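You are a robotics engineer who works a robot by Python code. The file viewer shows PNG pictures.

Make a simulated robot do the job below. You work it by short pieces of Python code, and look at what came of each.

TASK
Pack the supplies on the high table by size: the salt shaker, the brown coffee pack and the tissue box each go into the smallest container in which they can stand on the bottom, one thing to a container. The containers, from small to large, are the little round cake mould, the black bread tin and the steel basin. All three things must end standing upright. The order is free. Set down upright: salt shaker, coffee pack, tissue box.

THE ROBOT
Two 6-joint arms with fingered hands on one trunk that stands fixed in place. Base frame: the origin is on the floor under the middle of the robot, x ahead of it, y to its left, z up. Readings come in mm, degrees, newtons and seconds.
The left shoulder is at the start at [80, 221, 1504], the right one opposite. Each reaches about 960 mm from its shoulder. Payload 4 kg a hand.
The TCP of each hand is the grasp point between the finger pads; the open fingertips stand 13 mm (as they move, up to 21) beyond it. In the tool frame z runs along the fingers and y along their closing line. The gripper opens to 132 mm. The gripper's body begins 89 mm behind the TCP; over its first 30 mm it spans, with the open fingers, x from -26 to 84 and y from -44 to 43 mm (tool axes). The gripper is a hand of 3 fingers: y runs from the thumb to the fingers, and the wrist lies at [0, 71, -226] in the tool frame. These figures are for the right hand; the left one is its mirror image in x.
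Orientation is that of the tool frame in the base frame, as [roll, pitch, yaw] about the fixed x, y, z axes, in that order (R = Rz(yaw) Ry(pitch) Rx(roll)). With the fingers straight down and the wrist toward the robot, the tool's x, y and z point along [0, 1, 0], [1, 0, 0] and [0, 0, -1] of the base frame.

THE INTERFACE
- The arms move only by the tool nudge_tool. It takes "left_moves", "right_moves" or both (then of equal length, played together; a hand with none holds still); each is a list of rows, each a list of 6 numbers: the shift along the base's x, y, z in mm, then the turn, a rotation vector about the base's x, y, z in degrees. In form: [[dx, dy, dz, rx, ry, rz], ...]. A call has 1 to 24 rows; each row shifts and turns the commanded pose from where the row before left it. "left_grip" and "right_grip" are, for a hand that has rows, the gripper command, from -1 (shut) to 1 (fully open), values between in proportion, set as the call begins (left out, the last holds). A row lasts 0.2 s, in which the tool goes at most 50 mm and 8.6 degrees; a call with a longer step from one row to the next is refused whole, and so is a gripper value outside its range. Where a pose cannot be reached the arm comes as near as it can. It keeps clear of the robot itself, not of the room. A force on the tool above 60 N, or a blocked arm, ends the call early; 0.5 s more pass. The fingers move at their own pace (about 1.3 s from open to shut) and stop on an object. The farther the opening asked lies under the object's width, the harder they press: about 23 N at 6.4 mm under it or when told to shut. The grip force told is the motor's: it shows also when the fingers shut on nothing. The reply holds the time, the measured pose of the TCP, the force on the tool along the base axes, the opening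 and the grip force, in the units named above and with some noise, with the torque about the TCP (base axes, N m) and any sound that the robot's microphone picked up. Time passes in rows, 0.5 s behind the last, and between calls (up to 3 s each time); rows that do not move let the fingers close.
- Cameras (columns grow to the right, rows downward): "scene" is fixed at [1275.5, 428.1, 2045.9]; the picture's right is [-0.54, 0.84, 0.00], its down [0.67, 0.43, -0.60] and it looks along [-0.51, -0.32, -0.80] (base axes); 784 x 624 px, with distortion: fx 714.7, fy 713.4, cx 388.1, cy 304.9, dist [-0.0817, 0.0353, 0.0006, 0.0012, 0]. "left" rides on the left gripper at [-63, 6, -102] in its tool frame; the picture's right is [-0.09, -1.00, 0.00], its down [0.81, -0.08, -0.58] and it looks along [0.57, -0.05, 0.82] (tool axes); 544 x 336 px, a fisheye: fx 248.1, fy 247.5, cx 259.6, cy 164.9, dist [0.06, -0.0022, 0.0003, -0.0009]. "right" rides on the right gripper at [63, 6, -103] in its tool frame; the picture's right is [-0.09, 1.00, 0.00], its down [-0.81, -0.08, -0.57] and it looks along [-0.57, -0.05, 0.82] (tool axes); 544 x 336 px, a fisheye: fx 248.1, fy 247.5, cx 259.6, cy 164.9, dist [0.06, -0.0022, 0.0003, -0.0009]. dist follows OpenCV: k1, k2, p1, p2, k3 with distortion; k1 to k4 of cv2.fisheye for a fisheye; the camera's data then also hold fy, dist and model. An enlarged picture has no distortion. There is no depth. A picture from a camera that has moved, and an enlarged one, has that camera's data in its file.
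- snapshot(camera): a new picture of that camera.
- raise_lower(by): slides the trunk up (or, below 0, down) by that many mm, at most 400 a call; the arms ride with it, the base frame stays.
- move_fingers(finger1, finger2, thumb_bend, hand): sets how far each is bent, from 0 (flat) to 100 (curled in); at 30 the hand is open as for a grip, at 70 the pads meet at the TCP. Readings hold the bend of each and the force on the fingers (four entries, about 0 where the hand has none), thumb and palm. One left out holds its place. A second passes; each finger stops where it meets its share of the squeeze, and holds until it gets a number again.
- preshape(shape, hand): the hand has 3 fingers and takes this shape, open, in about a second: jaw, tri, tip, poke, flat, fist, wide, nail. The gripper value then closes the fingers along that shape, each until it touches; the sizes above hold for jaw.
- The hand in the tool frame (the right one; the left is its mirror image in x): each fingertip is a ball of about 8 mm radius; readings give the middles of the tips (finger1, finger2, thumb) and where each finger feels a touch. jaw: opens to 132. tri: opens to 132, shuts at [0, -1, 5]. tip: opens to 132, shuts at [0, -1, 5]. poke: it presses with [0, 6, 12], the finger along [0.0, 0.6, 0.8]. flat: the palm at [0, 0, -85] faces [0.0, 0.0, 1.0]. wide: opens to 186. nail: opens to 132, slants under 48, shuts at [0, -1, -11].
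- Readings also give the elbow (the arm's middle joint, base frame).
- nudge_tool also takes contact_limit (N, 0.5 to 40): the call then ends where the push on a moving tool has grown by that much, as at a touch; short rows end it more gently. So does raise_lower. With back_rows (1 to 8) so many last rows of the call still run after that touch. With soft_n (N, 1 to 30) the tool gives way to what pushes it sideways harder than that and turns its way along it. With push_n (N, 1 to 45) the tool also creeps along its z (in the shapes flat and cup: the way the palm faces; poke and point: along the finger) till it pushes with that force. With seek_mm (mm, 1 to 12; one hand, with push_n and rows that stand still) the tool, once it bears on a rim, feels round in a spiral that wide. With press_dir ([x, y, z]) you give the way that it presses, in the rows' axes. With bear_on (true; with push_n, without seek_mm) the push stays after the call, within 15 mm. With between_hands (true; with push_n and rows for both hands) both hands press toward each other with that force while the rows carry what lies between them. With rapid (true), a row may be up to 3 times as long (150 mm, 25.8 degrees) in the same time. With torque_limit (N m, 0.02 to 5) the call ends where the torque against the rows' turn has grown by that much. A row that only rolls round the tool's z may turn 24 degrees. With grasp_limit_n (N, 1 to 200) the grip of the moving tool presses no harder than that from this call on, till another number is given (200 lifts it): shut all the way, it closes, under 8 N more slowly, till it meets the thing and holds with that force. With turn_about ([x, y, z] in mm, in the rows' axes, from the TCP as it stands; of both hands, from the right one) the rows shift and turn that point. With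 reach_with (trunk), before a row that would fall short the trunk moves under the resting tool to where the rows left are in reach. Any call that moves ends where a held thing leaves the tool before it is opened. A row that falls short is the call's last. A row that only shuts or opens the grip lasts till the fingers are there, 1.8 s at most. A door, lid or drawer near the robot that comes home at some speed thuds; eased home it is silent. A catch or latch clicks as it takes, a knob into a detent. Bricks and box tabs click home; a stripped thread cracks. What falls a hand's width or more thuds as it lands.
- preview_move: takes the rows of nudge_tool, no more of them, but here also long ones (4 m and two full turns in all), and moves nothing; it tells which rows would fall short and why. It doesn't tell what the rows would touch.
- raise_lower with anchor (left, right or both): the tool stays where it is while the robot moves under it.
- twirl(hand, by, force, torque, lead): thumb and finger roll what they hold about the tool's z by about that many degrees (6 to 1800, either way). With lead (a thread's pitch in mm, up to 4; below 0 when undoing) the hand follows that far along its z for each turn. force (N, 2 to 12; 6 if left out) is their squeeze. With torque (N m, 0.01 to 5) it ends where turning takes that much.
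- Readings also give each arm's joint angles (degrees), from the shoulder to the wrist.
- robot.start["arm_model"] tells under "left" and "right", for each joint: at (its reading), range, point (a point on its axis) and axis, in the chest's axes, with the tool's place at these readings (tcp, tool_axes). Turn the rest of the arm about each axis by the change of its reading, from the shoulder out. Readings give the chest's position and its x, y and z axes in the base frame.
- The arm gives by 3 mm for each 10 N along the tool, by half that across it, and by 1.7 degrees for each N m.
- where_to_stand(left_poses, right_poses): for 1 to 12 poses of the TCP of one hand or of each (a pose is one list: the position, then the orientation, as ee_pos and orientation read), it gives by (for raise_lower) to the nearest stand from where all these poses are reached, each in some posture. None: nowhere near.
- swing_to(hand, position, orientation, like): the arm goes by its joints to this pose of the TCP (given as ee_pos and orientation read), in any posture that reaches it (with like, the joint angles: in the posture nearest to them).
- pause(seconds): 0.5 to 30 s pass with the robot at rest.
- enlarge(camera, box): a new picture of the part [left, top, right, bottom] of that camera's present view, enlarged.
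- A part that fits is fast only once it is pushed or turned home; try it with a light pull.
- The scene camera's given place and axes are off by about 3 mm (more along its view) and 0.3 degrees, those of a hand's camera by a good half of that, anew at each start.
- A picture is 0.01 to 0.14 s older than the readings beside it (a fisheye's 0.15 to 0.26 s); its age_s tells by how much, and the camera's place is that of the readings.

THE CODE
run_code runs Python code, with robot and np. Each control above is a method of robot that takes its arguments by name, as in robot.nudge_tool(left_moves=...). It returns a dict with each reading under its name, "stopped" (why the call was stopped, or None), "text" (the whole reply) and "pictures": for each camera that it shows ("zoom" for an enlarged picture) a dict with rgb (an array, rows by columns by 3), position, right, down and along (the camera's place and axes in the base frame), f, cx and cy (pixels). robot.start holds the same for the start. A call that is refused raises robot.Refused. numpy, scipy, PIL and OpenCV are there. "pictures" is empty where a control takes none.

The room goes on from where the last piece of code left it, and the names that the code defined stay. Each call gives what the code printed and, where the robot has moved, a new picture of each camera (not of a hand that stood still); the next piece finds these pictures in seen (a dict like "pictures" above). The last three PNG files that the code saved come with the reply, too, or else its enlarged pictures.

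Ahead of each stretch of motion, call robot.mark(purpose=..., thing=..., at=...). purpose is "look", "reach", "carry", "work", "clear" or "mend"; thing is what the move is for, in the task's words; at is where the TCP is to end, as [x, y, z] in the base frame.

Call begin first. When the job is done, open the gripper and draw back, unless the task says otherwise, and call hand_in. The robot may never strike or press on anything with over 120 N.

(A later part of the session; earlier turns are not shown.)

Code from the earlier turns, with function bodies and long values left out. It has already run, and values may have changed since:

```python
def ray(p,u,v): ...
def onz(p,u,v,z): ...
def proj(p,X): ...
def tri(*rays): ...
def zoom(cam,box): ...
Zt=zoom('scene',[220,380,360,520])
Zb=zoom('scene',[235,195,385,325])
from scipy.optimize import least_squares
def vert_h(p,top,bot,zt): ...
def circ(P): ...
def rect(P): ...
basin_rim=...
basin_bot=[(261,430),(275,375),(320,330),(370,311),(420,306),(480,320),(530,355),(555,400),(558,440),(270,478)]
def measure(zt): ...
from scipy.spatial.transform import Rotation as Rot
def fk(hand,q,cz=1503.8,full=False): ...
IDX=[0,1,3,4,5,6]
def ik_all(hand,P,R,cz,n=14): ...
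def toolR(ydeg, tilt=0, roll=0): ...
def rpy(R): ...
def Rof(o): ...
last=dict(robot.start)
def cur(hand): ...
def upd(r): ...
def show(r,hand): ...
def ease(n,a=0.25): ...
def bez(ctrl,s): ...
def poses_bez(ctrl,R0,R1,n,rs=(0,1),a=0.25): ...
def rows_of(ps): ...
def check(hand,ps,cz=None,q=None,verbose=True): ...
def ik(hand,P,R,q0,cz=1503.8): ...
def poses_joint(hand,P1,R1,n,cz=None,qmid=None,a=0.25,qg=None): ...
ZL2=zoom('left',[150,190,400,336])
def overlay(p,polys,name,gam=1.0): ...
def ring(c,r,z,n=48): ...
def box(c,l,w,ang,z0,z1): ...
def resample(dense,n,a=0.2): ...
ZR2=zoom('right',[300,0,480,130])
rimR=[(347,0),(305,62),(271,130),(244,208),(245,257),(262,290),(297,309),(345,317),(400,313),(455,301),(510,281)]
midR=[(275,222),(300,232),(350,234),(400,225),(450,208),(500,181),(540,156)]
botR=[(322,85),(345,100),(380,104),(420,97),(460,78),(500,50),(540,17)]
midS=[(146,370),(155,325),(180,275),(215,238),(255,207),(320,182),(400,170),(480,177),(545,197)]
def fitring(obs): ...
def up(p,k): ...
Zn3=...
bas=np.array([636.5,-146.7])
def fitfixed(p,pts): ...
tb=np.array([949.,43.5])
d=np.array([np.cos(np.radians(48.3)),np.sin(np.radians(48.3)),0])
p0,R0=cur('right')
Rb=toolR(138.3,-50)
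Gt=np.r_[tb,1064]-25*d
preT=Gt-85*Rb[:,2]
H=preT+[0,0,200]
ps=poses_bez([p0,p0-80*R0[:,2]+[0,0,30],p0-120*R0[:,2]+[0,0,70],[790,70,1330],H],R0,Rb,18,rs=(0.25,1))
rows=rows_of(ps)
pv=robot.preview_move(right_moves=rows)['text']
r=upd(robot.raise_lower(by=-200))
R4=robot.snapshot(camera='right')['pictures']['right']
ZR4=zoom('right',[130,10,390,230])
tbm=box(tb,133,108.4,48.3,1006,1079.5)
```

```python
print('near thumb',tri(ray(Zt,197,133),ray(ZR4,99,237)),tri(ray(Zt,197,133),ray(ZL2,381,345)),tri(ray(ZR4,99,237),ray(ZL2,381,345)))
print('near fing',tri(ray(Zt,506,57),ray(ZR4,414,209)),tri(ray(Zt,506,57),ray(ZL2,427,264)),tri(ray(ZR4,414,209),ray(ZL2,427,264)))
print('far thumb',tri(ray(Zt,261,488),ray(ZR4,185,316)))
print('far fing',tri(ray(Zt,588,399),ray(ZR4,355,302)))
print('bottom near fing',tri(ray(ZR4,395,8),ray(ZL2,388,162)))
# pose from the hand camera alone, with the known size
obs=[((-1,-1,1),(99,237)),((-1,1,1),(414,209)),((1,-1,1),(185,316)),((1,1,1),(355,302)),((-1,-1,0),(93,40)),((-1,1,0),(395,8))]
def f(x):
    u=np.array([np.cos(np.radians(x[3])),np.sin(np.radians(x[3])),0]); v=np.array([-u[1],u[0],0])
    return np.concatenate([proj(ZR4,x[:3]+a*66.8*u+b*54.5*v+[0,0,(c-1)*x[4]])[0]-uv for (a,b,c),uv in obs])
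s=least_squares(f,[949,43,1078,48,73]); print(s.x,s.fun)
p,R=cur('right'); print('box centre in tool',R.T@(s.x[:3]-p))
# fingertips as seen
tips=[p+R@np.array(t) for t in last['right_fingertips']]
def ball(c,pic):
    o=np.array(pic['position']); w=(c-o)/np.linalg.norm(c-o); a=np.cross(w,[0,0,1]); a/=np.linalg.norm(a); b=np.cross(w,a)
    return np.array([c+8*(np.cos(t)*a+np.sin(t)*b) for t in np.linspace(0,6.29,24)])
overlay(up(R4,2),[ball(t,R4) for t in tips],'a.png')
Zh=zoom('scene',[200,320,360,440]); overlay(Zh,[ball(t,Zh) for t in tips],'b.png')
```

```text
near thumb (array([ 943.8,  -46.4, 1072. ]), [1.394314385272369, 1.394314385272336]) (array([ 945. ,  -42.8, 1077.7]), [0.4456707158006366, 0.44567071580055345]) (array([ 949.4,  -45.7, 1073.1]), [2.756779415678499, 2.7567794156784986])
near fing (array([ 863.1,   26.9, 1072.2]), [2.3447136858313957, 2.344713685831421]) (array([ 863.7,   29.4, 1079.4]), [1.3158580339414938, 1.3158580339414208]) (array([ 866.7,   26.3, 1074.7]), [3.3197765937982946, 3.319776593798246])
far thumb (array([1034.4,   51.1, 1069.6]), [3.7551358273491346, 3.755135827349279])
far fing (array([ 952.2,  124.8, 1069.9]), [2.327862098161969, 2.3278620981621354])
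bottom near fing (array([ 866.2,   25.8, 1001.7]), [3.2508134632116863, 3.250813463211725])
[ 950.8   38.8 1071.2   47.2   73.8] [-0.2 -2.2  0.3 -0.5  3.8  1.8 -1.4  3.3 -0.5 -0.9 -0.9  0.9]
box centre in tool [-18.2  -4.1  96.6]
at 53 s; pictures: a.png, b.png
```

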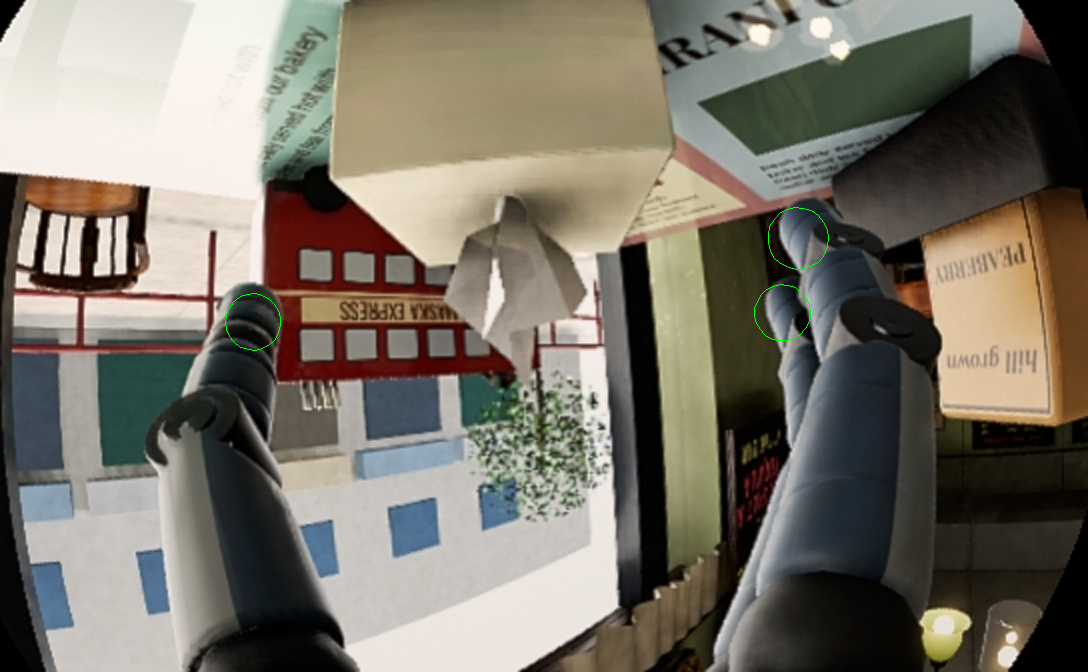

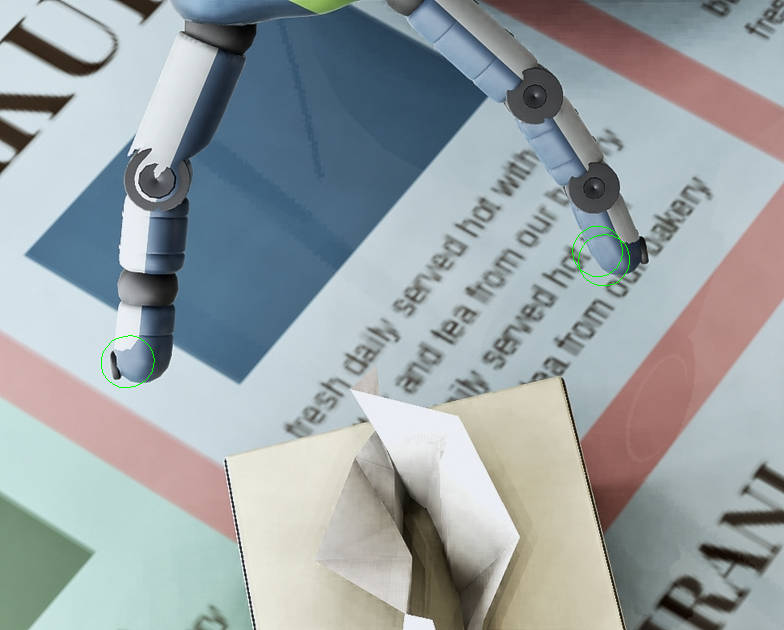

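```python
tb=np.array([950.5,39.5]); d=np.array([np.cos(np.radians(47.7)),np.sin(np.radians(47.7)),0])
Rb=toolR(137.7,-50); Gt=np.r_[tb,1056.5]-25*d+0.8*Rb[:,1]
p0,R0=cur('right')
ps=poses_bez([p0,Gt-50*Rb[:,2],Gt],R0,Rb,8,a=0.35,rs=(0,0.6))
check('right',ps); rows=rows_of(ps)
pv=robot.preview_move(right_moves=rows)['text']; print(pv)
if 'every row is in reach' in pv:
    r=upd(robot.nudge_tool(right_moves=rows)); show(r,'right')
    Zt2=zoom('scene',[200,350,360,510])
```

```text
0 [ 890.  -22. 1119.] [ -10.   57.   62.  -10.  -59. -108.] 0.0
3 [ 903.  -10. 1098.] [ -11.   58.   55.  -12.  -54. -106.] 0.0
6 [ 927.   15. 1064.] [ -13.   64.   38.  -16.  -44. -100.] 0.0
8 [ 933.   22. 1056.] [-13.  67.  31. -18. -40. -98.] 0.0
max step 16.8 0.2
every row is in reach
right fingertips at the last pose, as now bent (base frame): [[874.0, 68.0, 1042.0], [884.0, 79.0, 1061.0], [989.0, -27.0, 1052.0]]
stopped: None t 55.1
  ee_pos [932.2, 19.8, 1056.0]
  orientation [179.8, 49.9, -132.4]
  force [0.1, -0.6, 2.7]
  ft_torque [-0.13, -0.03, -0.03]
  grip_width 131.8
  grasp_force 0.1
  finger forces [0.8, 0.0, 0.0, 0.1, 3.1, 0.0]
  fingertips [[11.4, 73.6, 5.1], [-11.7, 73.6, 5.1], [-0.2, -76.1, 4.3]]
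  joint angles [-13.2, 64.3, 0.0, 36.7, -17.0, -42.3, -99.0]
  chest [4.5, 1.3, 1304.8]
at 55 s; pictures: scene, right, 077_zoom.png
```

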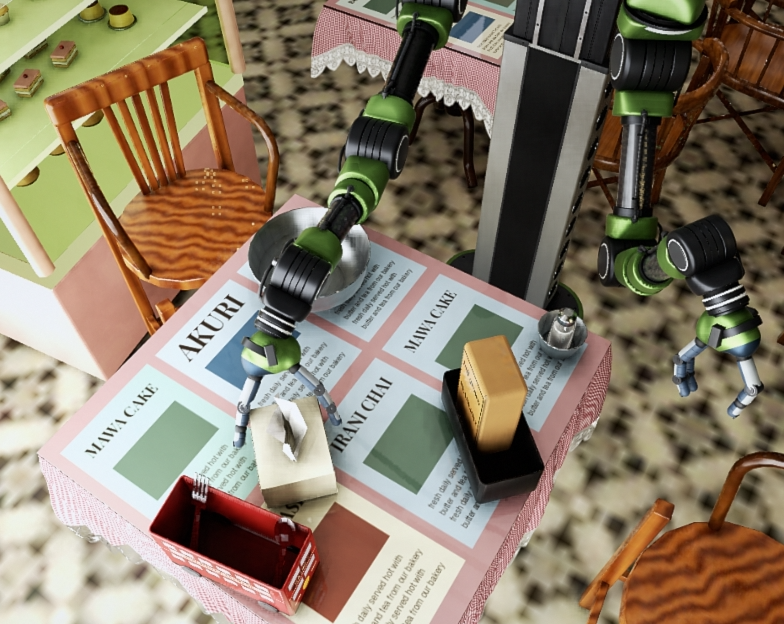

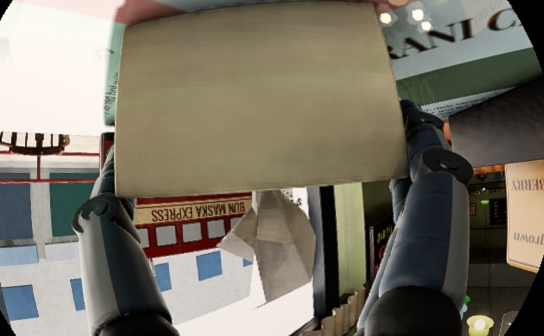

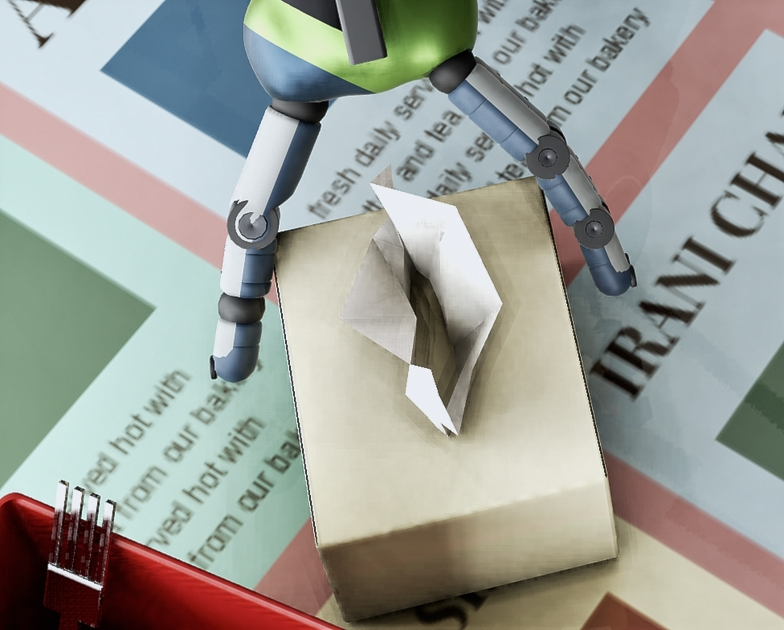

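```python
print(r.get('right_touch'), r['right_bend'])
p,R=cur('right')
def ontool(pic,uv,x,p,R,bias=np.array([2.4,-3.8,0])):
    o,dd=ray(pic,*uv); o=R.T@(o+bias-p); dd=R.T@dd; return o+dd*(x-o[0])/dd[0]
print('finger',[ontool(Zt2,uv,x,p,R) for uv,x in [((452,70),-12),((548,157),-22),((593,228),-21),((612,273),-12)]])
print('thumb',[ontool(Zt2,uv,x,p,R) for uv,x in [((298,110),0),((253,225),-11),((241,308),0),((236,360),0)]])
p3=np.array([741.1,269.7,1248.3]);R3_=Rof([179.9,35.1,-133.6])
print('58 finger',[ontool(Zn3,uv,x,p3,R3_) for uv,x in [((522,51),-22),((513,122),-21)]])
print('58 thumb',[ontool(Zn3,uv,x,p3,R3_) for uv,x in [((280,86),-11),((305,146),0),((322,180),0)]])
for nm,pic,pts in (('before',Zt,[(197,133),(506,57),(588,399),(261,488)]),('now',Zt2,[(272,234),(542,176),(607,476),(317,548)])):
    print(nm,rect([onz(pic,*uv,1074)+[2.4,-3.8,0] for uv in pts]))
import os; print(sorted(os.listdir('.'))[-50:])
```

```text
[[9.4, 54.6, -37.1], None, [3.0, -53.4, -33.9]] [30.0, 30.0, 25.0]
finger [array([-12. ,  30.8, -92.3]), array([-22. ,  59.8, -51.9]), array([-21. ,  71.1, -20.3]), array([-12. ,  75.2,   0.8])]
thumb [array([  0. , -30.8, -88.9]), array([-11. , -56.5, -50.5]), array([  0. , -68.6, -17.8]), array([  0. , -74.8,   1.8])]
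58 finger [array([-22. ,  53.2, -49.9]), array([-21. ,  46.7, -15.6])]
58 thumb [array([-11. , -59.8, -52.7]), array([  0. , -48.2, -16.5]), array([  0. , -41.8,   2.3])]
before (array([ 950. ,   38.2, 1074. ]), [109.8, 133.6, 108.6, 134.3], [138.5, 47.7, -41.1, -131.8])
now (array([ 950.7,   41.8, 1074. ]), [108.7, 132.3, 109.1, 134.2], [136.5, 46.5, -42.5, -133.7])
['.link', '.mark', '.new', '.shown', 'a.png', 'b.png', 'c.png', 'm.png', 'now.json', 'pics', 'printed.txt', 's.png', 'tin.png']
at 55 s; pictures: none, as the robot has not moved
```

```python
R5=robot.snapshot(camera='right')['pictures']['right']
obs=[((-1,-1,1),(115,198)),((-1,1,1),(408,176)),((-1,-1,0),(125,27))]
def f(x):
    u=np.array([np.cos(np.radians(x[3])),np.sin(np.radians(x[3])),0]); v=np.array([-u[1],u[0],0])
    return np.concatenate([proj(R5,x[:3]+a*66.8*u+b*54.5*v+[0,0,(c-1)*73.5])[0]-uv for (a,b,c),uv in obs])
s=least_squares(f,[950,42,1074,46.5]); print(s.x,s.fun)
tb=np.array([951.,41.5]); hd=46.6; d=np.array([np.cos(np.radians(hd)),np.sin(np.radians(hd)),0])
overlay(up(R5,2),box(tb,133.6,109,hd,1001,1074.5),'a.png')
Rb=toolR(hd+90,-42); Gt=np.r_[tb,1074.5-15.2]-(66.8-21)*d+0.8*Rb[:,1]; print(Gt)
p0,R0=cur('right')
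ps=poses_bez([p0,Gt],R0,Rb,4,a=0.4)
check('right',ps); rows=rows_of(ps)
print(robot.preview_move(right_moves=rows)['text'])
```

```text
[ 952.9   41.2 1073.7   45.5] [ 0.4 -0.5  0.   0.5 -0.4 -0.1]
[ 919.     8.8 1059.3]
0 [ 932.   20. 1056.] [-13.  66.  32. -18. -40. -98.] 0.0
3 [ 921.   10. 1059.] [ -14.   68.   33.  -20.  -48. -101.] 0.0
4 [ 919.    9. 1059.] [ -14.   68.   33.  -20.  -49. -101.] 0.0
max step 6.6 3.0
every row is in reach
right fingertips at the last pose, as now bent (base frame): [[860.0, 57.0, 1046.0], [873.0, 70.0, 1062.0], [975.0, -40.0, 1055.0]]
at 55 s; pictures: scene, a.png
```

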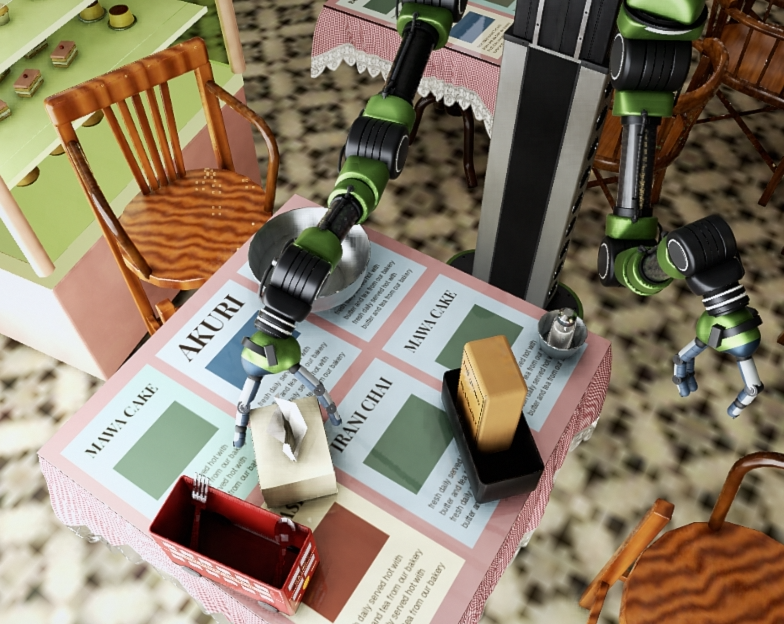

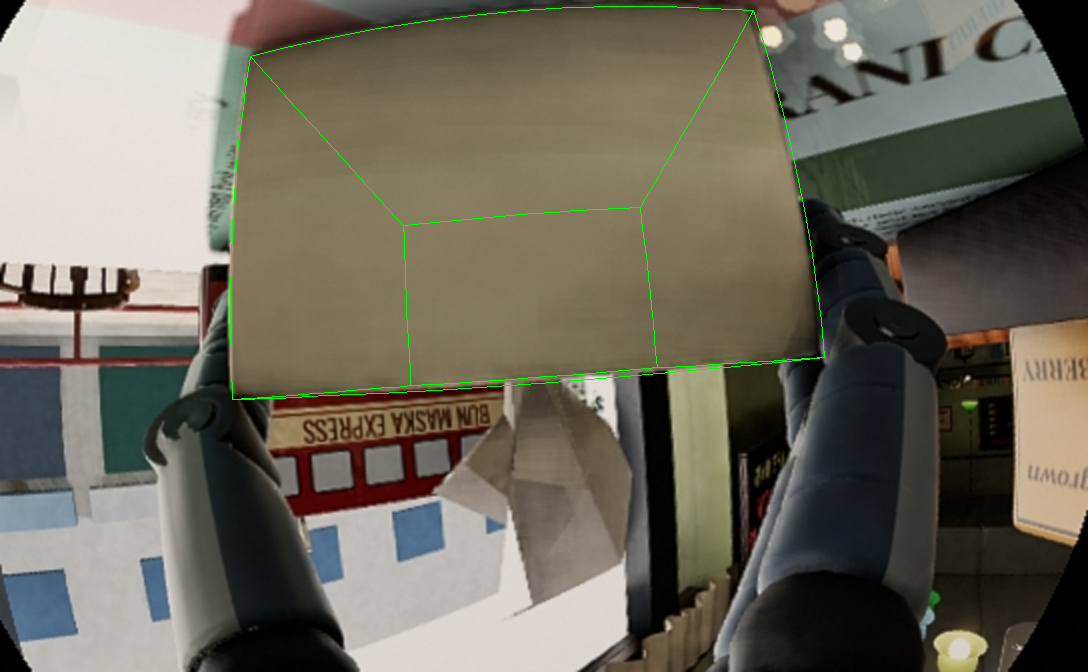

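```python
tb=np.array([951.5,41.3]); hd=46.2; d=np.array([np.cos(np.radians(hd)),np.sin(np.radians(hd)),0])
Rb=toolR(hd+90,-42); Gt=np.r_[tb,1074.5-15.5]-(66.8-21.5)*d+0.8*Rb[:,1]
ps=poses_bez([p0,Gt],R0,Rb,4,a=0.4)
robot.mark(purpose='mend',thing='tissue box',at=Gt.round().tolist())
r=upd(robot.nudge_tool(right_moves=rows_of(ps))); show(r,'right'); print(r.get('right_touch'))
if max(r['right_finger forces'])<1 and np.linalg.norm(np.array(r['right_ee_pos'])-Gt)<3.5:
    robot.mark(purpose='reach',thing='tissue box',at=Gt.round().tolist())
    r=upd(robot.nudge_tool(right_moves=[[0]*6],right_grip=-1,grasp_limit_n=22)); show(r,'right'); print(r.get('right_touch'))
Zt3=zoom('scene',[200,350,360,510])
```

```text
stopped: None t 56.5
  ee_pos [919.8, 10.1, 1057.0]
  orientation [-179.6, 42.2, -133.5]
  force [-0.1, -0.6, 0.1]
  ft_torque [-0.02, -0.01, 0.02]
  grip_width 132.1
  grasp_force 0.1
  finger forces [0.0, 0.0, 0.0, 0.0, 0.2, 0.0]
  fingertips [[11.8, 73.9, 6.1], [-11.7, 73.6, 5.1], [-0.2, -75.6, 4.4]]
  joint angles [-14.0, 65.9, 0.0, 37.3, -20.4, -50.8, -101.1]
  chest [5.0, 1.7, 1304.7]
None
stopped: None t 58.4
  ee_pos [919.8, 10.5, 1057.0]
  orientation [-179.8, 42.2, -133.6]
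  force [-0.2, -0.1, -0.1]
  ft_torque [0.08, 0.06, 0.01]
  grip_width 102.9
  grasp_force 22.5
  finger forces [11.3, 10.8, 0.1, 0.0, 21.9, 0.1]
  fingertips [[12.0, 59.4, 5.9], [-11.9, 60.1, 6.4], [0.4, -57.8, 4.7]]
  joint angles [-14.0, 65.9, 0.0, 37.2, -20.3, -50.7, -101.1]
  chest [4.9, 1.8, 1304.7]
[[12.3, 55.1, 6.6], [-11.0, 55.0, 5.1], [0.2, -52.3, 3.7]]
at 58 s; pictures: scene, right, 084_zoom.png
```

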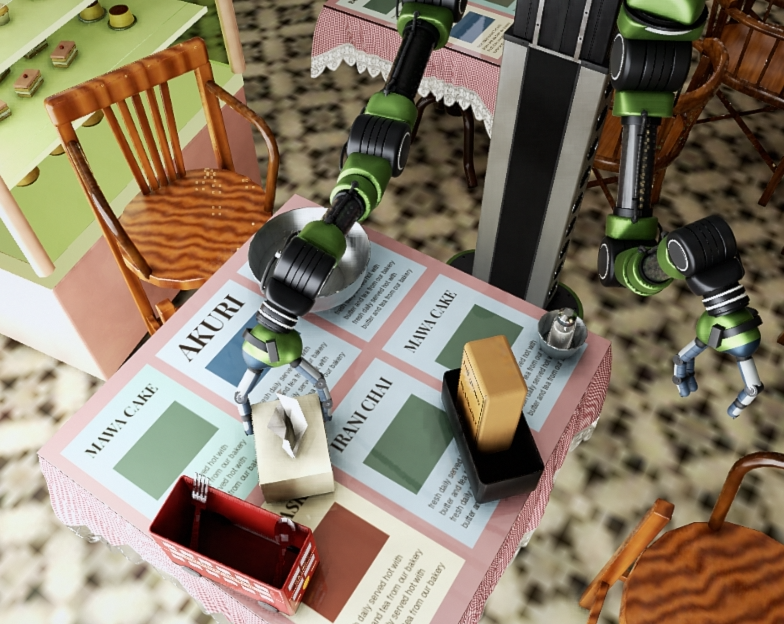

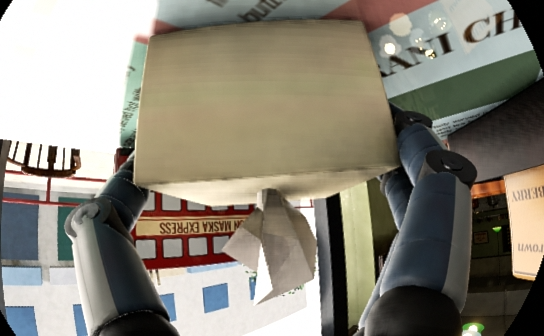

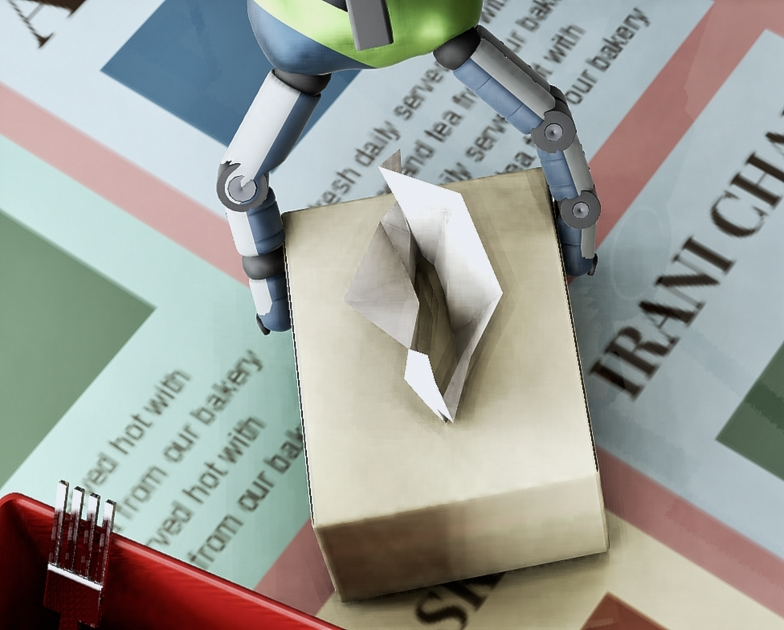

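```python
R6=robot.snapshot(camera='right')['pictures']['right']; ZR6=zoom('right',[110,0,430,320]); pose6=cur('right')
robot.mark(purpose='carry',thing='tissue box',at=[610,-180,1085])
r=upd(robot.nudge_tool(right_moves=[[0,0,3,0,0,0],[0,0,8,0,0,0],[-1,-1,13,0,0,0],[-3,-3,16,0,0,0],[-4,-4,12,0,0,0],[-2,-2,5,0,0,0]])); show(r,'right'); print(r.get('right_touch'))
ZR7=zoom('right',[110,0,430,320]); pose7=cur('right')
Zt4=zoom('scene',[200,330,360,490])
```

```text
stopped: None t 60.1
  ee_pos [909.2, 0.4, 1115.5]
  orientation [-179.6, 42.2, -133.5]
  force [-0.5, 0.3, -2.3]
  ft_torque [-0.07, 0.07, 0.0]
  grip_width 102.9
  grasp_force 22.3
  finger forces [11.2, 10.9, 0.1, 0.1, 22.3, 0.1]
  fingertips [[12.0, 59.4, 5.9], [-11.9, 60.1, 6.4], [0.4, -57.8, 4.7]]
  joint angles [-13.4, 65.7, 0.0, 47.5, -17.6, -60.1, -105.7]
  chest [3.9, 0.8, 1305.2]
[[12.1, 54.9, 6.3], [-11.3, 53.7, 5.6], [0.5, -52.6, 4.1]]
at 60 s; pictures: scene, right, 087_zoom.png, 089_zoom.png, 090_zoom.png
```

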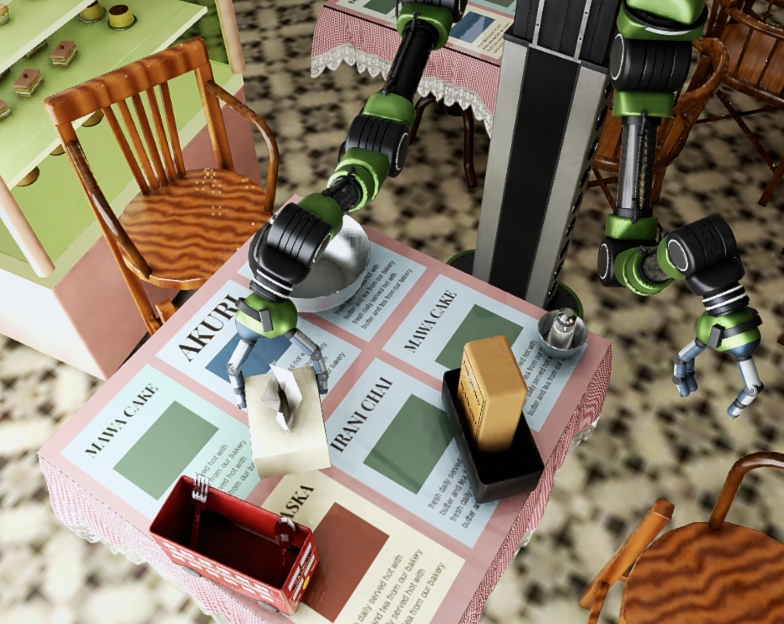

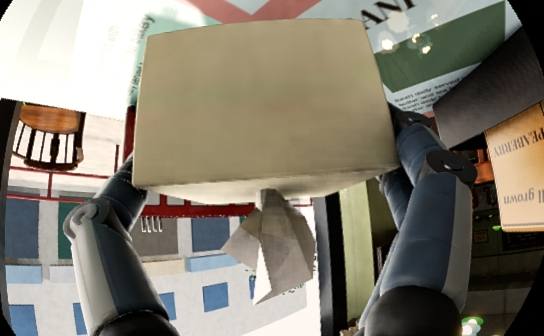

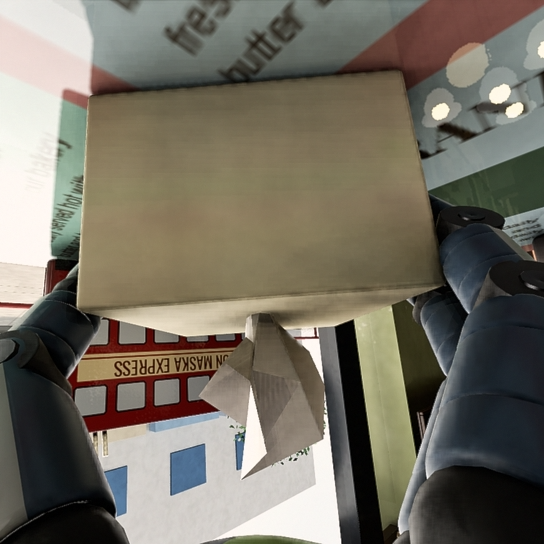

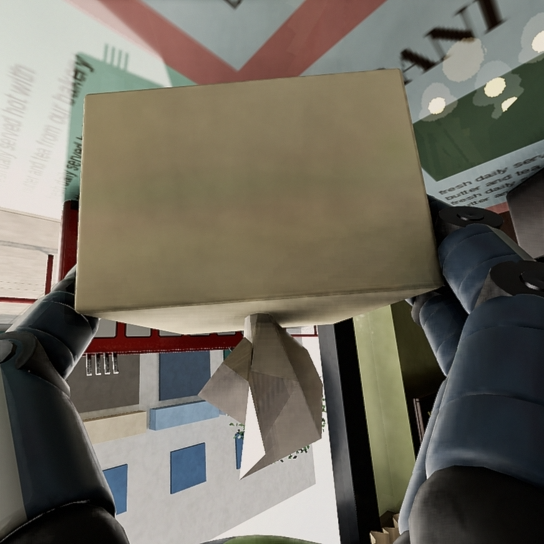

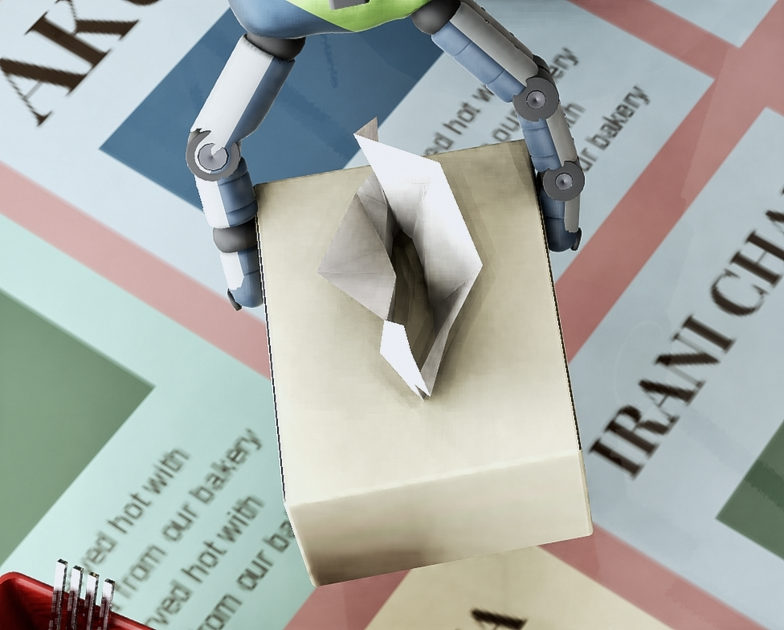

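```python
def boxfit(obs,x0,free_tilt=True):
    def f(x):
        Rm=Rot.from_euler('ZYX',[x[3],x[4],x[5]],degrees=True).as_matrix()
        out=[proj(pic,x[:3]+Rm@np.array([a*66.8,b*54.5,(c-1)*73.5]))[0]-uv for pic,(a,b,c),uv in obs]
        if not free_tilt: out.append(x[4:6]*100)
        return np.concatenate(out)
    s=least_squares(f,x0); return s.x,np.abs(s.fun).max()
oR=[(ZR7,k,uv) for k,uv in [((-1,-1,1),(75,311)),((-1,1,1),(441,285)),((-1,-1,0),(85,94)),((-1,1,0),(401,69)),((1,-1,1),(180,336)),((1,1,1),(335,323))]]
oS=[(Zt4,k,uv) for k,uv in [((-1,-1,1),(256,186)),((-1,1,1),(528,140)),((1,1,1),(582,450)),((1,-1,1),(288,504)),((1,-1,0),(314,586)),((1,1,0),(593,534))]]
xr,e=boxfit(oR,[940,30,1132,47,0,0]); print('hand cam',xr,e)
print('scene',boxfit(oS,[940,30,1132,47,0,0]), rect([onz(Zt4,*uv,xr[2]) for _,_,uv in oS[:4]]))
p7,R7=pose7; cT=R7.T@(xr[:3]-p7); print('box top centre in tool',cT,'base offset',xr[:3]-p7)
Zb_=dict(Zb); Zb_['position']=Zb['position']+np.array([2.4,-3.8,0])
print('rim',fitring([(Zb_,basin_rim),(ZR2,rimR)])+ () ); print('mid',fitring([(Zb_,midS),(ZR2,midR)]))
```

```text
hand cam [ 937.5   31.4 1130.5   44.     0.8   -0.4] 3.3967849742374483
scene (array([ 928.6,   27.1, 1117.4,   44.2,    1.2,   -0.6]), np.float64(3.6679963534766102)) (array([ 933. ,   32.2, 1130.5]), [105.3, 134.5, 105.6, 134.6], [133.9, 44.4, -46.0, -135.7])
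box top centre in tool [-41.1   1.   17.1] base offset [28.3 31.  15. ]
rim (array([ 639.2, -149.3,   82.6,  109.9]), np.float64(3.048401341917142))
mid (array([ 641.2, -149.9,   35.9,   95.8]), np.float64(3.6876163570372285))
at 60 s; pictures: none, as the robot has not moved
```

```python
p0,R0=cur('right')
G=np.array([612.2,-179,1150]); Rq=toolR(136.4,-42.5)
ps=poses_bez([p0,p0+[-35,-25,60],[740,-100,1185],G+[15,9,35],G],R0,Rq,19)
print([p.round().tolist() for p,R in ps]); check('right',ps); rows=rows_of(ps)
pv=robot.preview_move(right_moves=rows)['text']; print(pv)
if 'every row is in reach' in pv:
    r=upd(robot.nudge_tool(right_moves=rows)); show(r,'right'); print(r['right_elbow'])
    ZR8=zoom('right',[110,0,430,320]); pose8=cur('right'); R8=robot.snapshot(camera='right')['pictures']['right']
    Zb2=zoom('scene',[225,170,395,330])
```

```text
[[909.0, 0.0, 1116.0], [908.0, -1.0, 1118.0], [903.0, -4.0, 1124.0], [895.0, -9.0, 1133.0], [881.0, -18.0, 1143.0], [862.0, -29.0, 1152.0], [841.0, -42.0, 1160.0], [819.0, -55.0, 1166.0], [797.0, -68.0, 1170.0], [775.0, -81.0, 1174.0], [753.0, -94.0, 1176.0], [731.0, -107.0, 1177.0], [709.0, -121.0, 1177.0], [687.0, -134.0, 1176.0], [665.0, -147.0, 1174.0], [644.0, -160.0, 1170.0], [628.0, -169.0, 1165.0], [618.0, -175.0, 1158.0], [613.0, -178.0, 1152.0], [612.0, -179.0, 1150.0]]
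0 [ 909.    0. 1116.] [ -13.   67.   45.  -18.  -59. -105.] 0.0
3 [ 895.   -9. 1133.] [ -13.   64.   53.  -17.  -64. -108.] 0.0
6 [ 841.  -42. 1160.] [ -11.   56.   75.  -14.  -77. -113.] 0.0
9 [ 775.  -81. 1174.] [  -8.   49.   94.  -11.  -88. -117.] 0.0
12 [ 709. -121. 1177.] [  -5.   43.  110.   -8.  -97. -121.] 0.0
15 [ 644. -160. 1170.] [   0.   37.  123.   -4. -104. -123.] 0.0
18 [ 613. -178. 1152.] [   3.   32.  129.   -2. -105. -124.] 0.0
19 [ 612. -179. 1150.] [   3.   32.  129.   -2. -105. -124.] 0.0
max step 25.8 0.0
every row is in reach
right fingertips at the last pose, as now bent (base frame): [[565.0, -141.0, 1137.0], [577.0, -128.0, 1153.0], [656.0, -217.0, 1146.0]]
stopped: None t 64.2
  ee_pos [611.4, -180.6, 1149.6]
  orientation [179.8, 42.3, -133.9]
  force [-0.6, 0.7, -0.5]
  ft_torque [-0.05, -0.01, 0.0]
  grip_width 102.8
  grasp_force 22.1
  finger forces [11.1, 10.7, 0.0, 0.0, 21.8, 0.0]
  fingertips [[12.0, 59.4, 5.9], [-11.9, 60.1, 6.4], [0.4, -57.8, 4.7]]
  joint angles [3.2, 31.6, 0.0, 130.2, -1.6, -106.3, -124.5]
  chest [4.3, 1.7, 1303.0]
[308.7, -233.1, 1004.2]
at 64 s; pictures: scene, right, 094_zoom.png, 096_zoom.png
```

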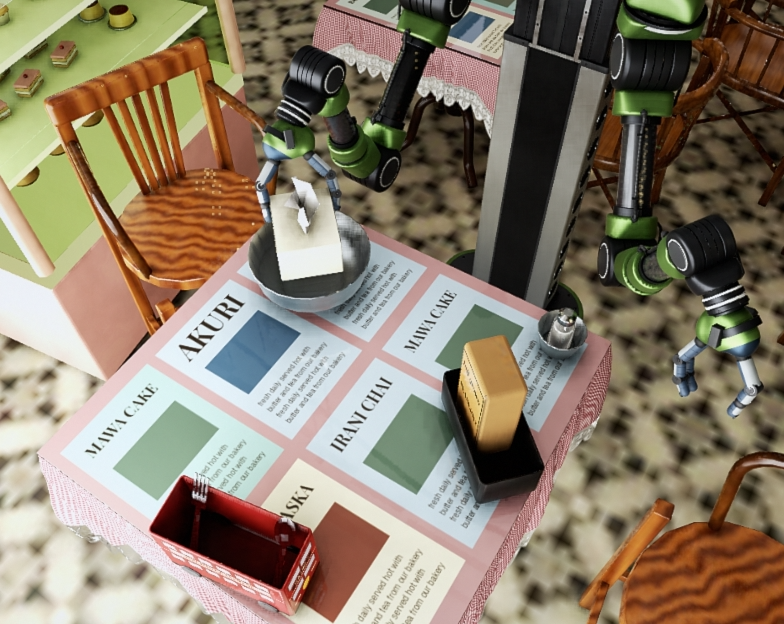

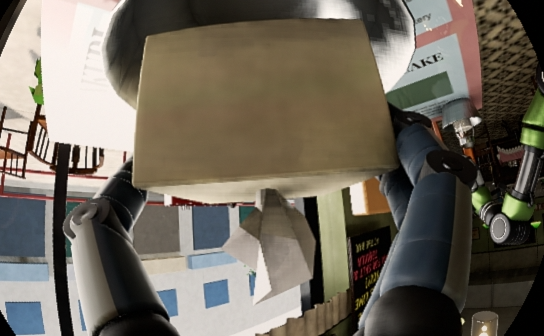

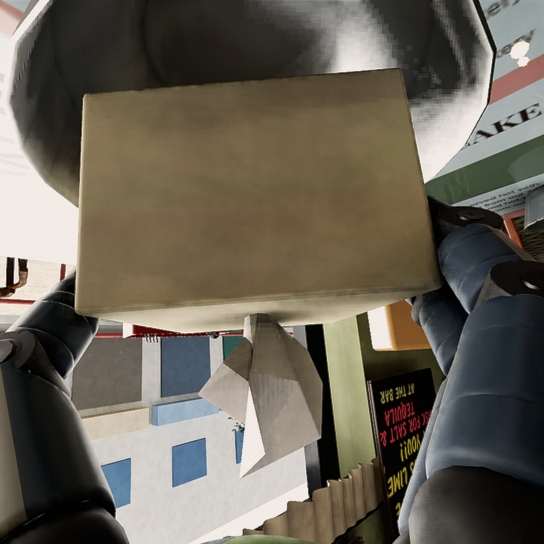

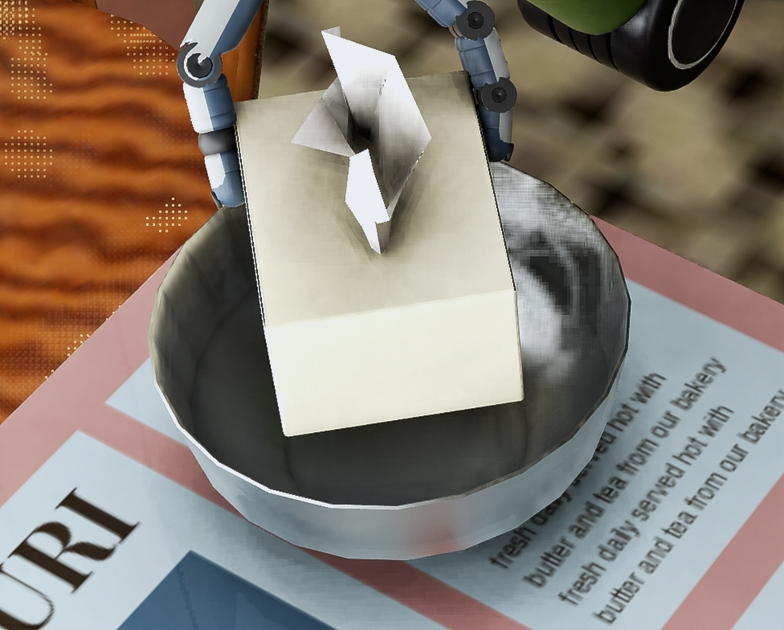

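```python
p8,R8_=pose8
rim8=[(36,0),(14,44),(9,100),(22,155),(52,192),(76,207),(462,0),(484,22),(497,55),(490,104),(464,148),(440,172)]
rim8=[(14,44),(9,100),(22,155),(52,192),(76,207),(480,8),(497,52),(490,104),(464,148),(440,172)]
for z in (1082,1085,1088,1091): print(z,'hand',circ([onz(ZR8,*uv,z) for uv in rim8]),'scene',circ([onz(Zb,*uv,z) for uv in basin_rim]))
print('box by hand cam',p8+R8_@cT)
tops=[(234,104),(466,70),(514,289),(265,326)]
for z in (1162,1165,1168):
    c,l,a=rect([onz(Zb2,*uv,z) for uv in tops]); print('box by scene',c,l,a,'bottom edge',[onz(Zb2,*uv,z-73.5) for uv in [(286,437),(524,401)]],'top edge',[onz(Zb2,*uv,z) for uv in [(265,326),(514,289)]])
oR=[(ZR8,k,uv) for k,uv in [((-1,-1,1),(75,312)),((-1,1,1),(441,285)),((-1,-1,0),(84,94)),((-1,1,0),(401,69)),((1,-1,1),(180,335)),((1,1,1),(335,322))]]
print(boxfit(oR,[640,-150,1165,44,0,0]))
```

```text
1082 hand (array([ 643.8, -141.8]), np.float64(114.91404011282259)) scene (array([ 632. , -150.3]), np.float64(110.95323260055737))
1085 hand (array([ 640.2, -145.4]), np.float64(111.44231684655288)) scene (array([ 634. , -148.5]), np.float64(110.60790663541404))
1088 hand (array([ 636.6, -149. ]), np.float64(107.97059358027992)) scene (array([ 636. , -146.7]), np.float64(110.26258067027143))
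1091 hand (array([ 633. , -152.5]), np.float64(104.4988703140051)) scene (array([ 638. , -144.9]), np.float64(109.9172547051301))
box by hand cam [ 639.8 -149.7 1164.6]
box by scene [ 631.8 -153.4 1162. ] [105.6, 136.6, 106.2, 135.4] [134.5, 44.0, -46.1, -136.2] bottom edge [array([ 717.9, -144.1, 1088.5]), array([ 644.3,  -67.1, 1088.5])] top edge [array([ 717.6, -144.5, 1162. ]), array([ 644.,  -68., 1162.])]
box by scene [ 634.  -151.5 1165. ] [105.3, 136.1, 105.8, 134.9] [134.5, 44.0, -46.1, -136.2] bottom edge [array([ 719.6, -142.3, 1091.5]), array([ 646.2,  -65.6, 1091.5])] top edge [array([ 719.5, -142.6, 1165. ]), array([ 646.1,  -66.4, 1165. ])]
box by scene [ 636.1 -149.5 1168. ] [104.9, 135.6, 105.4, 134.5] [134.5, 44.0, -46.1, -136.2] bottom edge [array([ 721.4, -140.5, 1094.5]), array([ 648.2,  -64. , 1094.5])] top edge [array([ 721.4, -140.7, 1168. ]), array([ 648.2,  -64.7, 1168. ])]
(array([ 638.7, -149.8, 1163.9,   43.8,    1.1,   -0.2]), np.float64(3.030187305646905))
at 64 s; pictures: none, as the robot has not moved
```

```python
p0,R0=cur('right')
R1_=Rot.from_rotvec(-0.7*R0[:,1],degrees=True).as_matrix()@R0
print(np.degrees(np.arccos(-R1_[2,2])))
ps=poses_bez([p0,p0+[0.2,3.3,-15],p0+[0.2,3.3,-50]],R0,R1_,5,a=0.35)
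r=upd(robot.nudge_tool(right_moves=rows_of(ps))); show(r,'right'); print(r.get('right_touch'))
if r['stopped'] is None and r['right_force'][2]<0.5:
    r=upd(robot.nudge_tool(right_moves=[[0,0,-2.5,0,0,0]]*16,contact_limit=2.5)); show(r,'right'); print(r.get('right_touch'))
Zb3=zoom('scene',[225,170,395,330]); ZR9=zoom('right',[110,0,430,320]); pose9=cur('right')
```

```text
43.00037853391969
stopped: None t 65.5
  ee_pos [610.4, -176.8, 1099.0]
  orientation [179.7, 43.2, -134.1]
  force [-0.5, 0.3, -1.4]
  ft_torque [-0.03, 0.02, -0.03]
  grip_width 102.8
  grasp_force 21.3
  finger forces [11.1, 10.7, 0.0, 0.0, 22.0, 0.0]
  fingertips [[12.0, 59.4, 5.9], [-11.9, 60.1, 6.4], [0.4, -57.8, 4.7]]
  joint angles [3.1, 23.7, 0.0, 130.0, -1.1, -97.7, -123.5]
  chest [4.2, 1.7, 1303.0]
[[11.9, 55.1, 6.1], [-10.9, 54.0, 5.9], [-0.1, -52.0, 3.5]]
stopped: stopped in row 6 (right hand): the force on the tool changed by as much as was asked; the commanded pose now lies on the row's line, as far along as the tool got t 67.2
  ee_pos [611.1, -176.4, 1090.7]
  orientation [179.7, 43.2, -134.1]
  force [0.8, -0.4, 0.6]
  ft_torque [-0.04, 0.02, 0.05]
  grip_width 102.6
  grasp_force 21.6
  finger forces [11.1, 11.0, 0.1, 0.0, 22.0, 0.0]
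  fingertips [[12.0, 59.4, 5.9], [-11.9, 60.1, 6.4], [0.4, -57.8, 4.7]]
  joint angles [3.0, 22.3, 0.0, 129.8, -1.2, -96.2, -123.5]
  chest [4.0, 1.8, 1303.0]
[[11.7, 55.6, 5.9], [-10.5, 53.4, 5.3], [-0.1, -51.9, 3.6]]
at 67 s; pictures: scene, right, 100_zoom.png, 101_zoom.png
```

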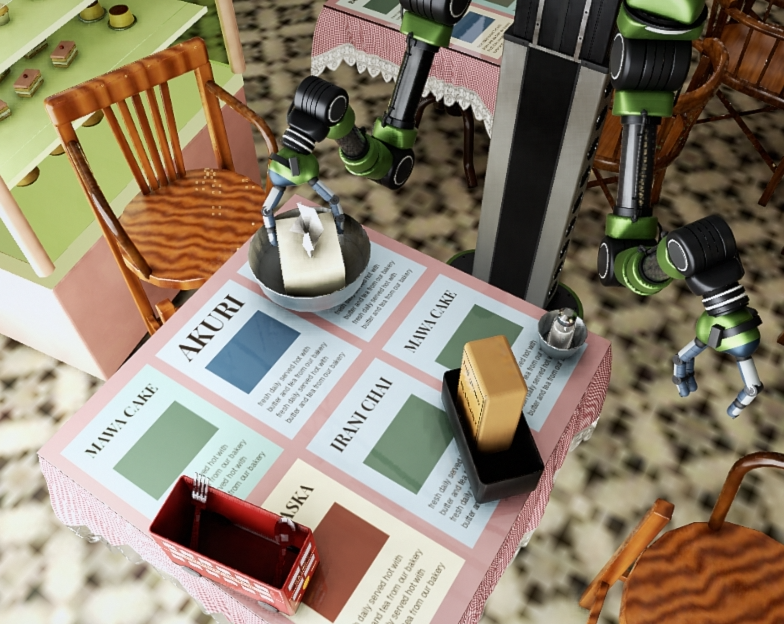

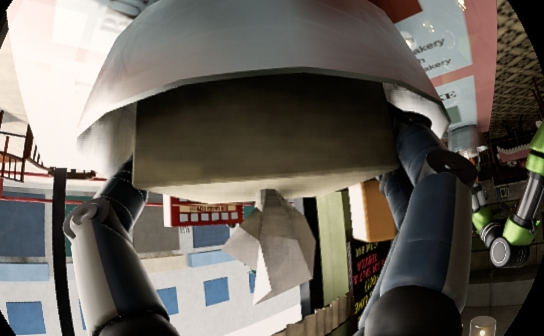

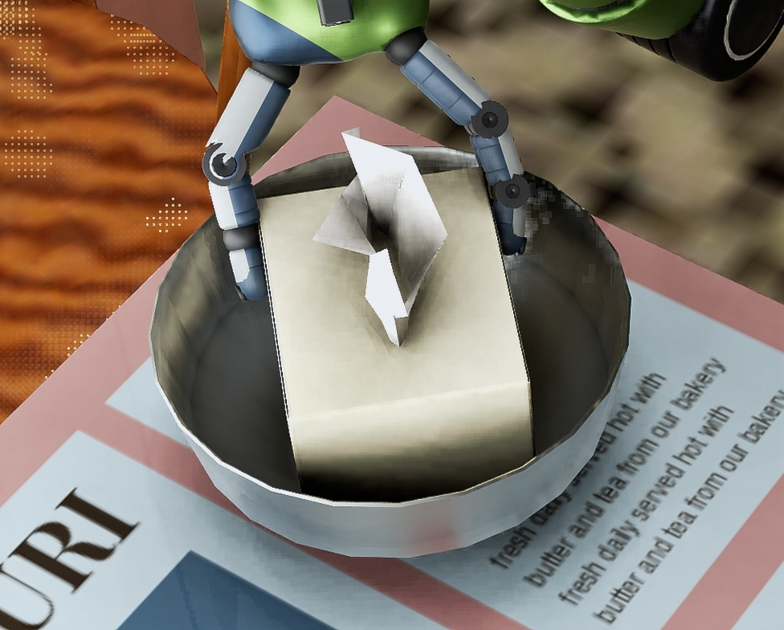

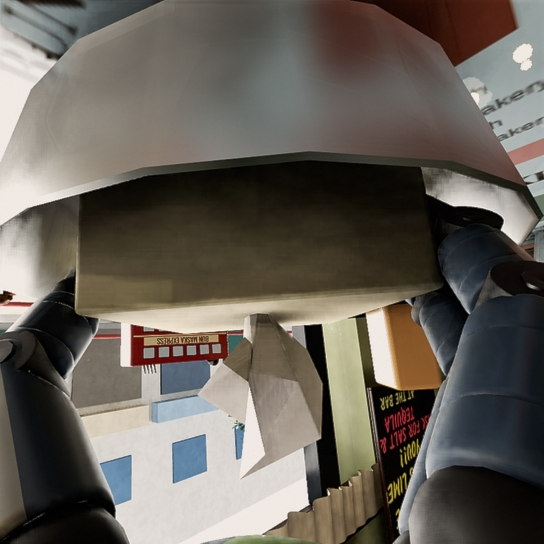

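```python
p0,R0=cur('right')
q=np.array(last['right_joint angles']); q2=q+np.array([24,24,0,-4,0,4,0])
P2,R2_=fk('right',q2,last['chest position'][2]); print(P2,R2_[:,2])
ps=poses_bez([p0,p0+[-20,-20,65],p0+[-35,-50,125],P2],R0,R2_,13,rs=(0.15,1))
print([p.round().tolist() for p,R in ps]); check('right',ps); rows=rows_of(ps)
pv=robot.preview_move(right_moves=rows)['text']; print(pv)
if 'every row is in reach' in pv:
    robot.mark(purpose='clear',thing='tissue box',at=P2.round().tolist())
    r=upd(robot.nudge_tool(right_moves=[[0]*6],right_grip=0.9)); show(r,'right'); print(r.get('right_touch'))
    if r['right_grip_width']>118 and max(r['right_finger forces'])<1.5:
        r=upd(robot.nudge_tool(right_moves=rows)); show(r,'right')
Zb4=zoom('scene',[225,170,395,330])
```

```text
[ 637.3 -425.1 1317.2] [ 0.9  0.1 -0.5]
[[611.0, -176.0, 1091.0], [610.0, -178.0, 1096.0], [605.0, -183.0, 1111.0], [599.0, -194.0, 1136.0], [594.0, -213.0, 1166.0], [594.0, -237.0, 1193.0], [597.0, -264.0, 1217.0], [602.0, -292.0, 1239.0], [608.0, -322.0, 1259.0], [616.0, -352.0, 1277.0], [625.0, -382.0, 1295.0], [632.0, -406.0, 1307.0], [636.0, -420.0, 1315.0], [637.0, -425.0, 1317.0]]
0 [ 611. -176. 1091.] [   3.   23.  129.   -2.  -96. -123.] 0.0
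3 [ 599. -194. 1136.] [   6.   28.  132.    1. -104. -125.] 0.0
6 [ 597. -264. 1217.] [  13.   37.  135.   -1. -108. -125.] 0.0
9 [ 616. -352. 1277.] [  21.   43.  132.   -0. -101. -125.] 0.0
12 [ 636. -420. 1315.] [  27.   46.  126.   -1.  -93. -124.] 0.0
13 [ 637. -425. 1317.] [  27.   46.  126.   -1.  -92. -124.] 0.0
max step 36.2 4.1
every row is in reach
right fingertips at the last pose, as now bent (base frame): [[619.0, -375.0, 1285.0], [629.0, -365.0, 1305.0], [660.0, -476.0, 1332.0]]
stopped: None t 68.3
  ee_pos [611.3, -176.3, 1091.0]
  orientation [179.7, 43.3, -134.1]
  force [0.5, -0.6, -0.3]
  ft_torque [-0.03, 0.01, 0.0]
  grip_width 125.0
  grasp_force 0.0
  finger forces [0.0, 0.0, 0.0, 0.0, 0.0, 0.1]
  fingertips [[11.9, 70.5, 4.8], [-12.3, 69.6, 5.0], [0.3, -71.6, 3.8]]
  joint angles [3.0, 22.4, 0.0, 129.8, -1.1, -96.1, -123.4]
  chest [4.0, 1.7, 1303.0]
None
stopped: None t 72.0
  ee_pos [638.1, -425.8, 1315.8]
  orientation [-148.1, 55.0, -132.8]
  force [-0.8, 0.2, -1.0]
  ft_torque [0.01, -0.02, -0.05]
  grip_width 125.1
  grasp_force 0.0
  finger forces [0.0, 0.0, 0.0, 0.0, 0.0, 0.1]
  fingertips [[11.9, 70.5, 4.8], [-12.3, 69.6, 5.0], [0.3, -71.6, 3.8]]
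  joint angles [27.4, 46.3, 0.0, 126.1, -0.5, -92.6, -123.5]
  chest [4.2, 0.4, 1304.6]
at 72 s; pictures: scene, right, 106_zoom.png
```

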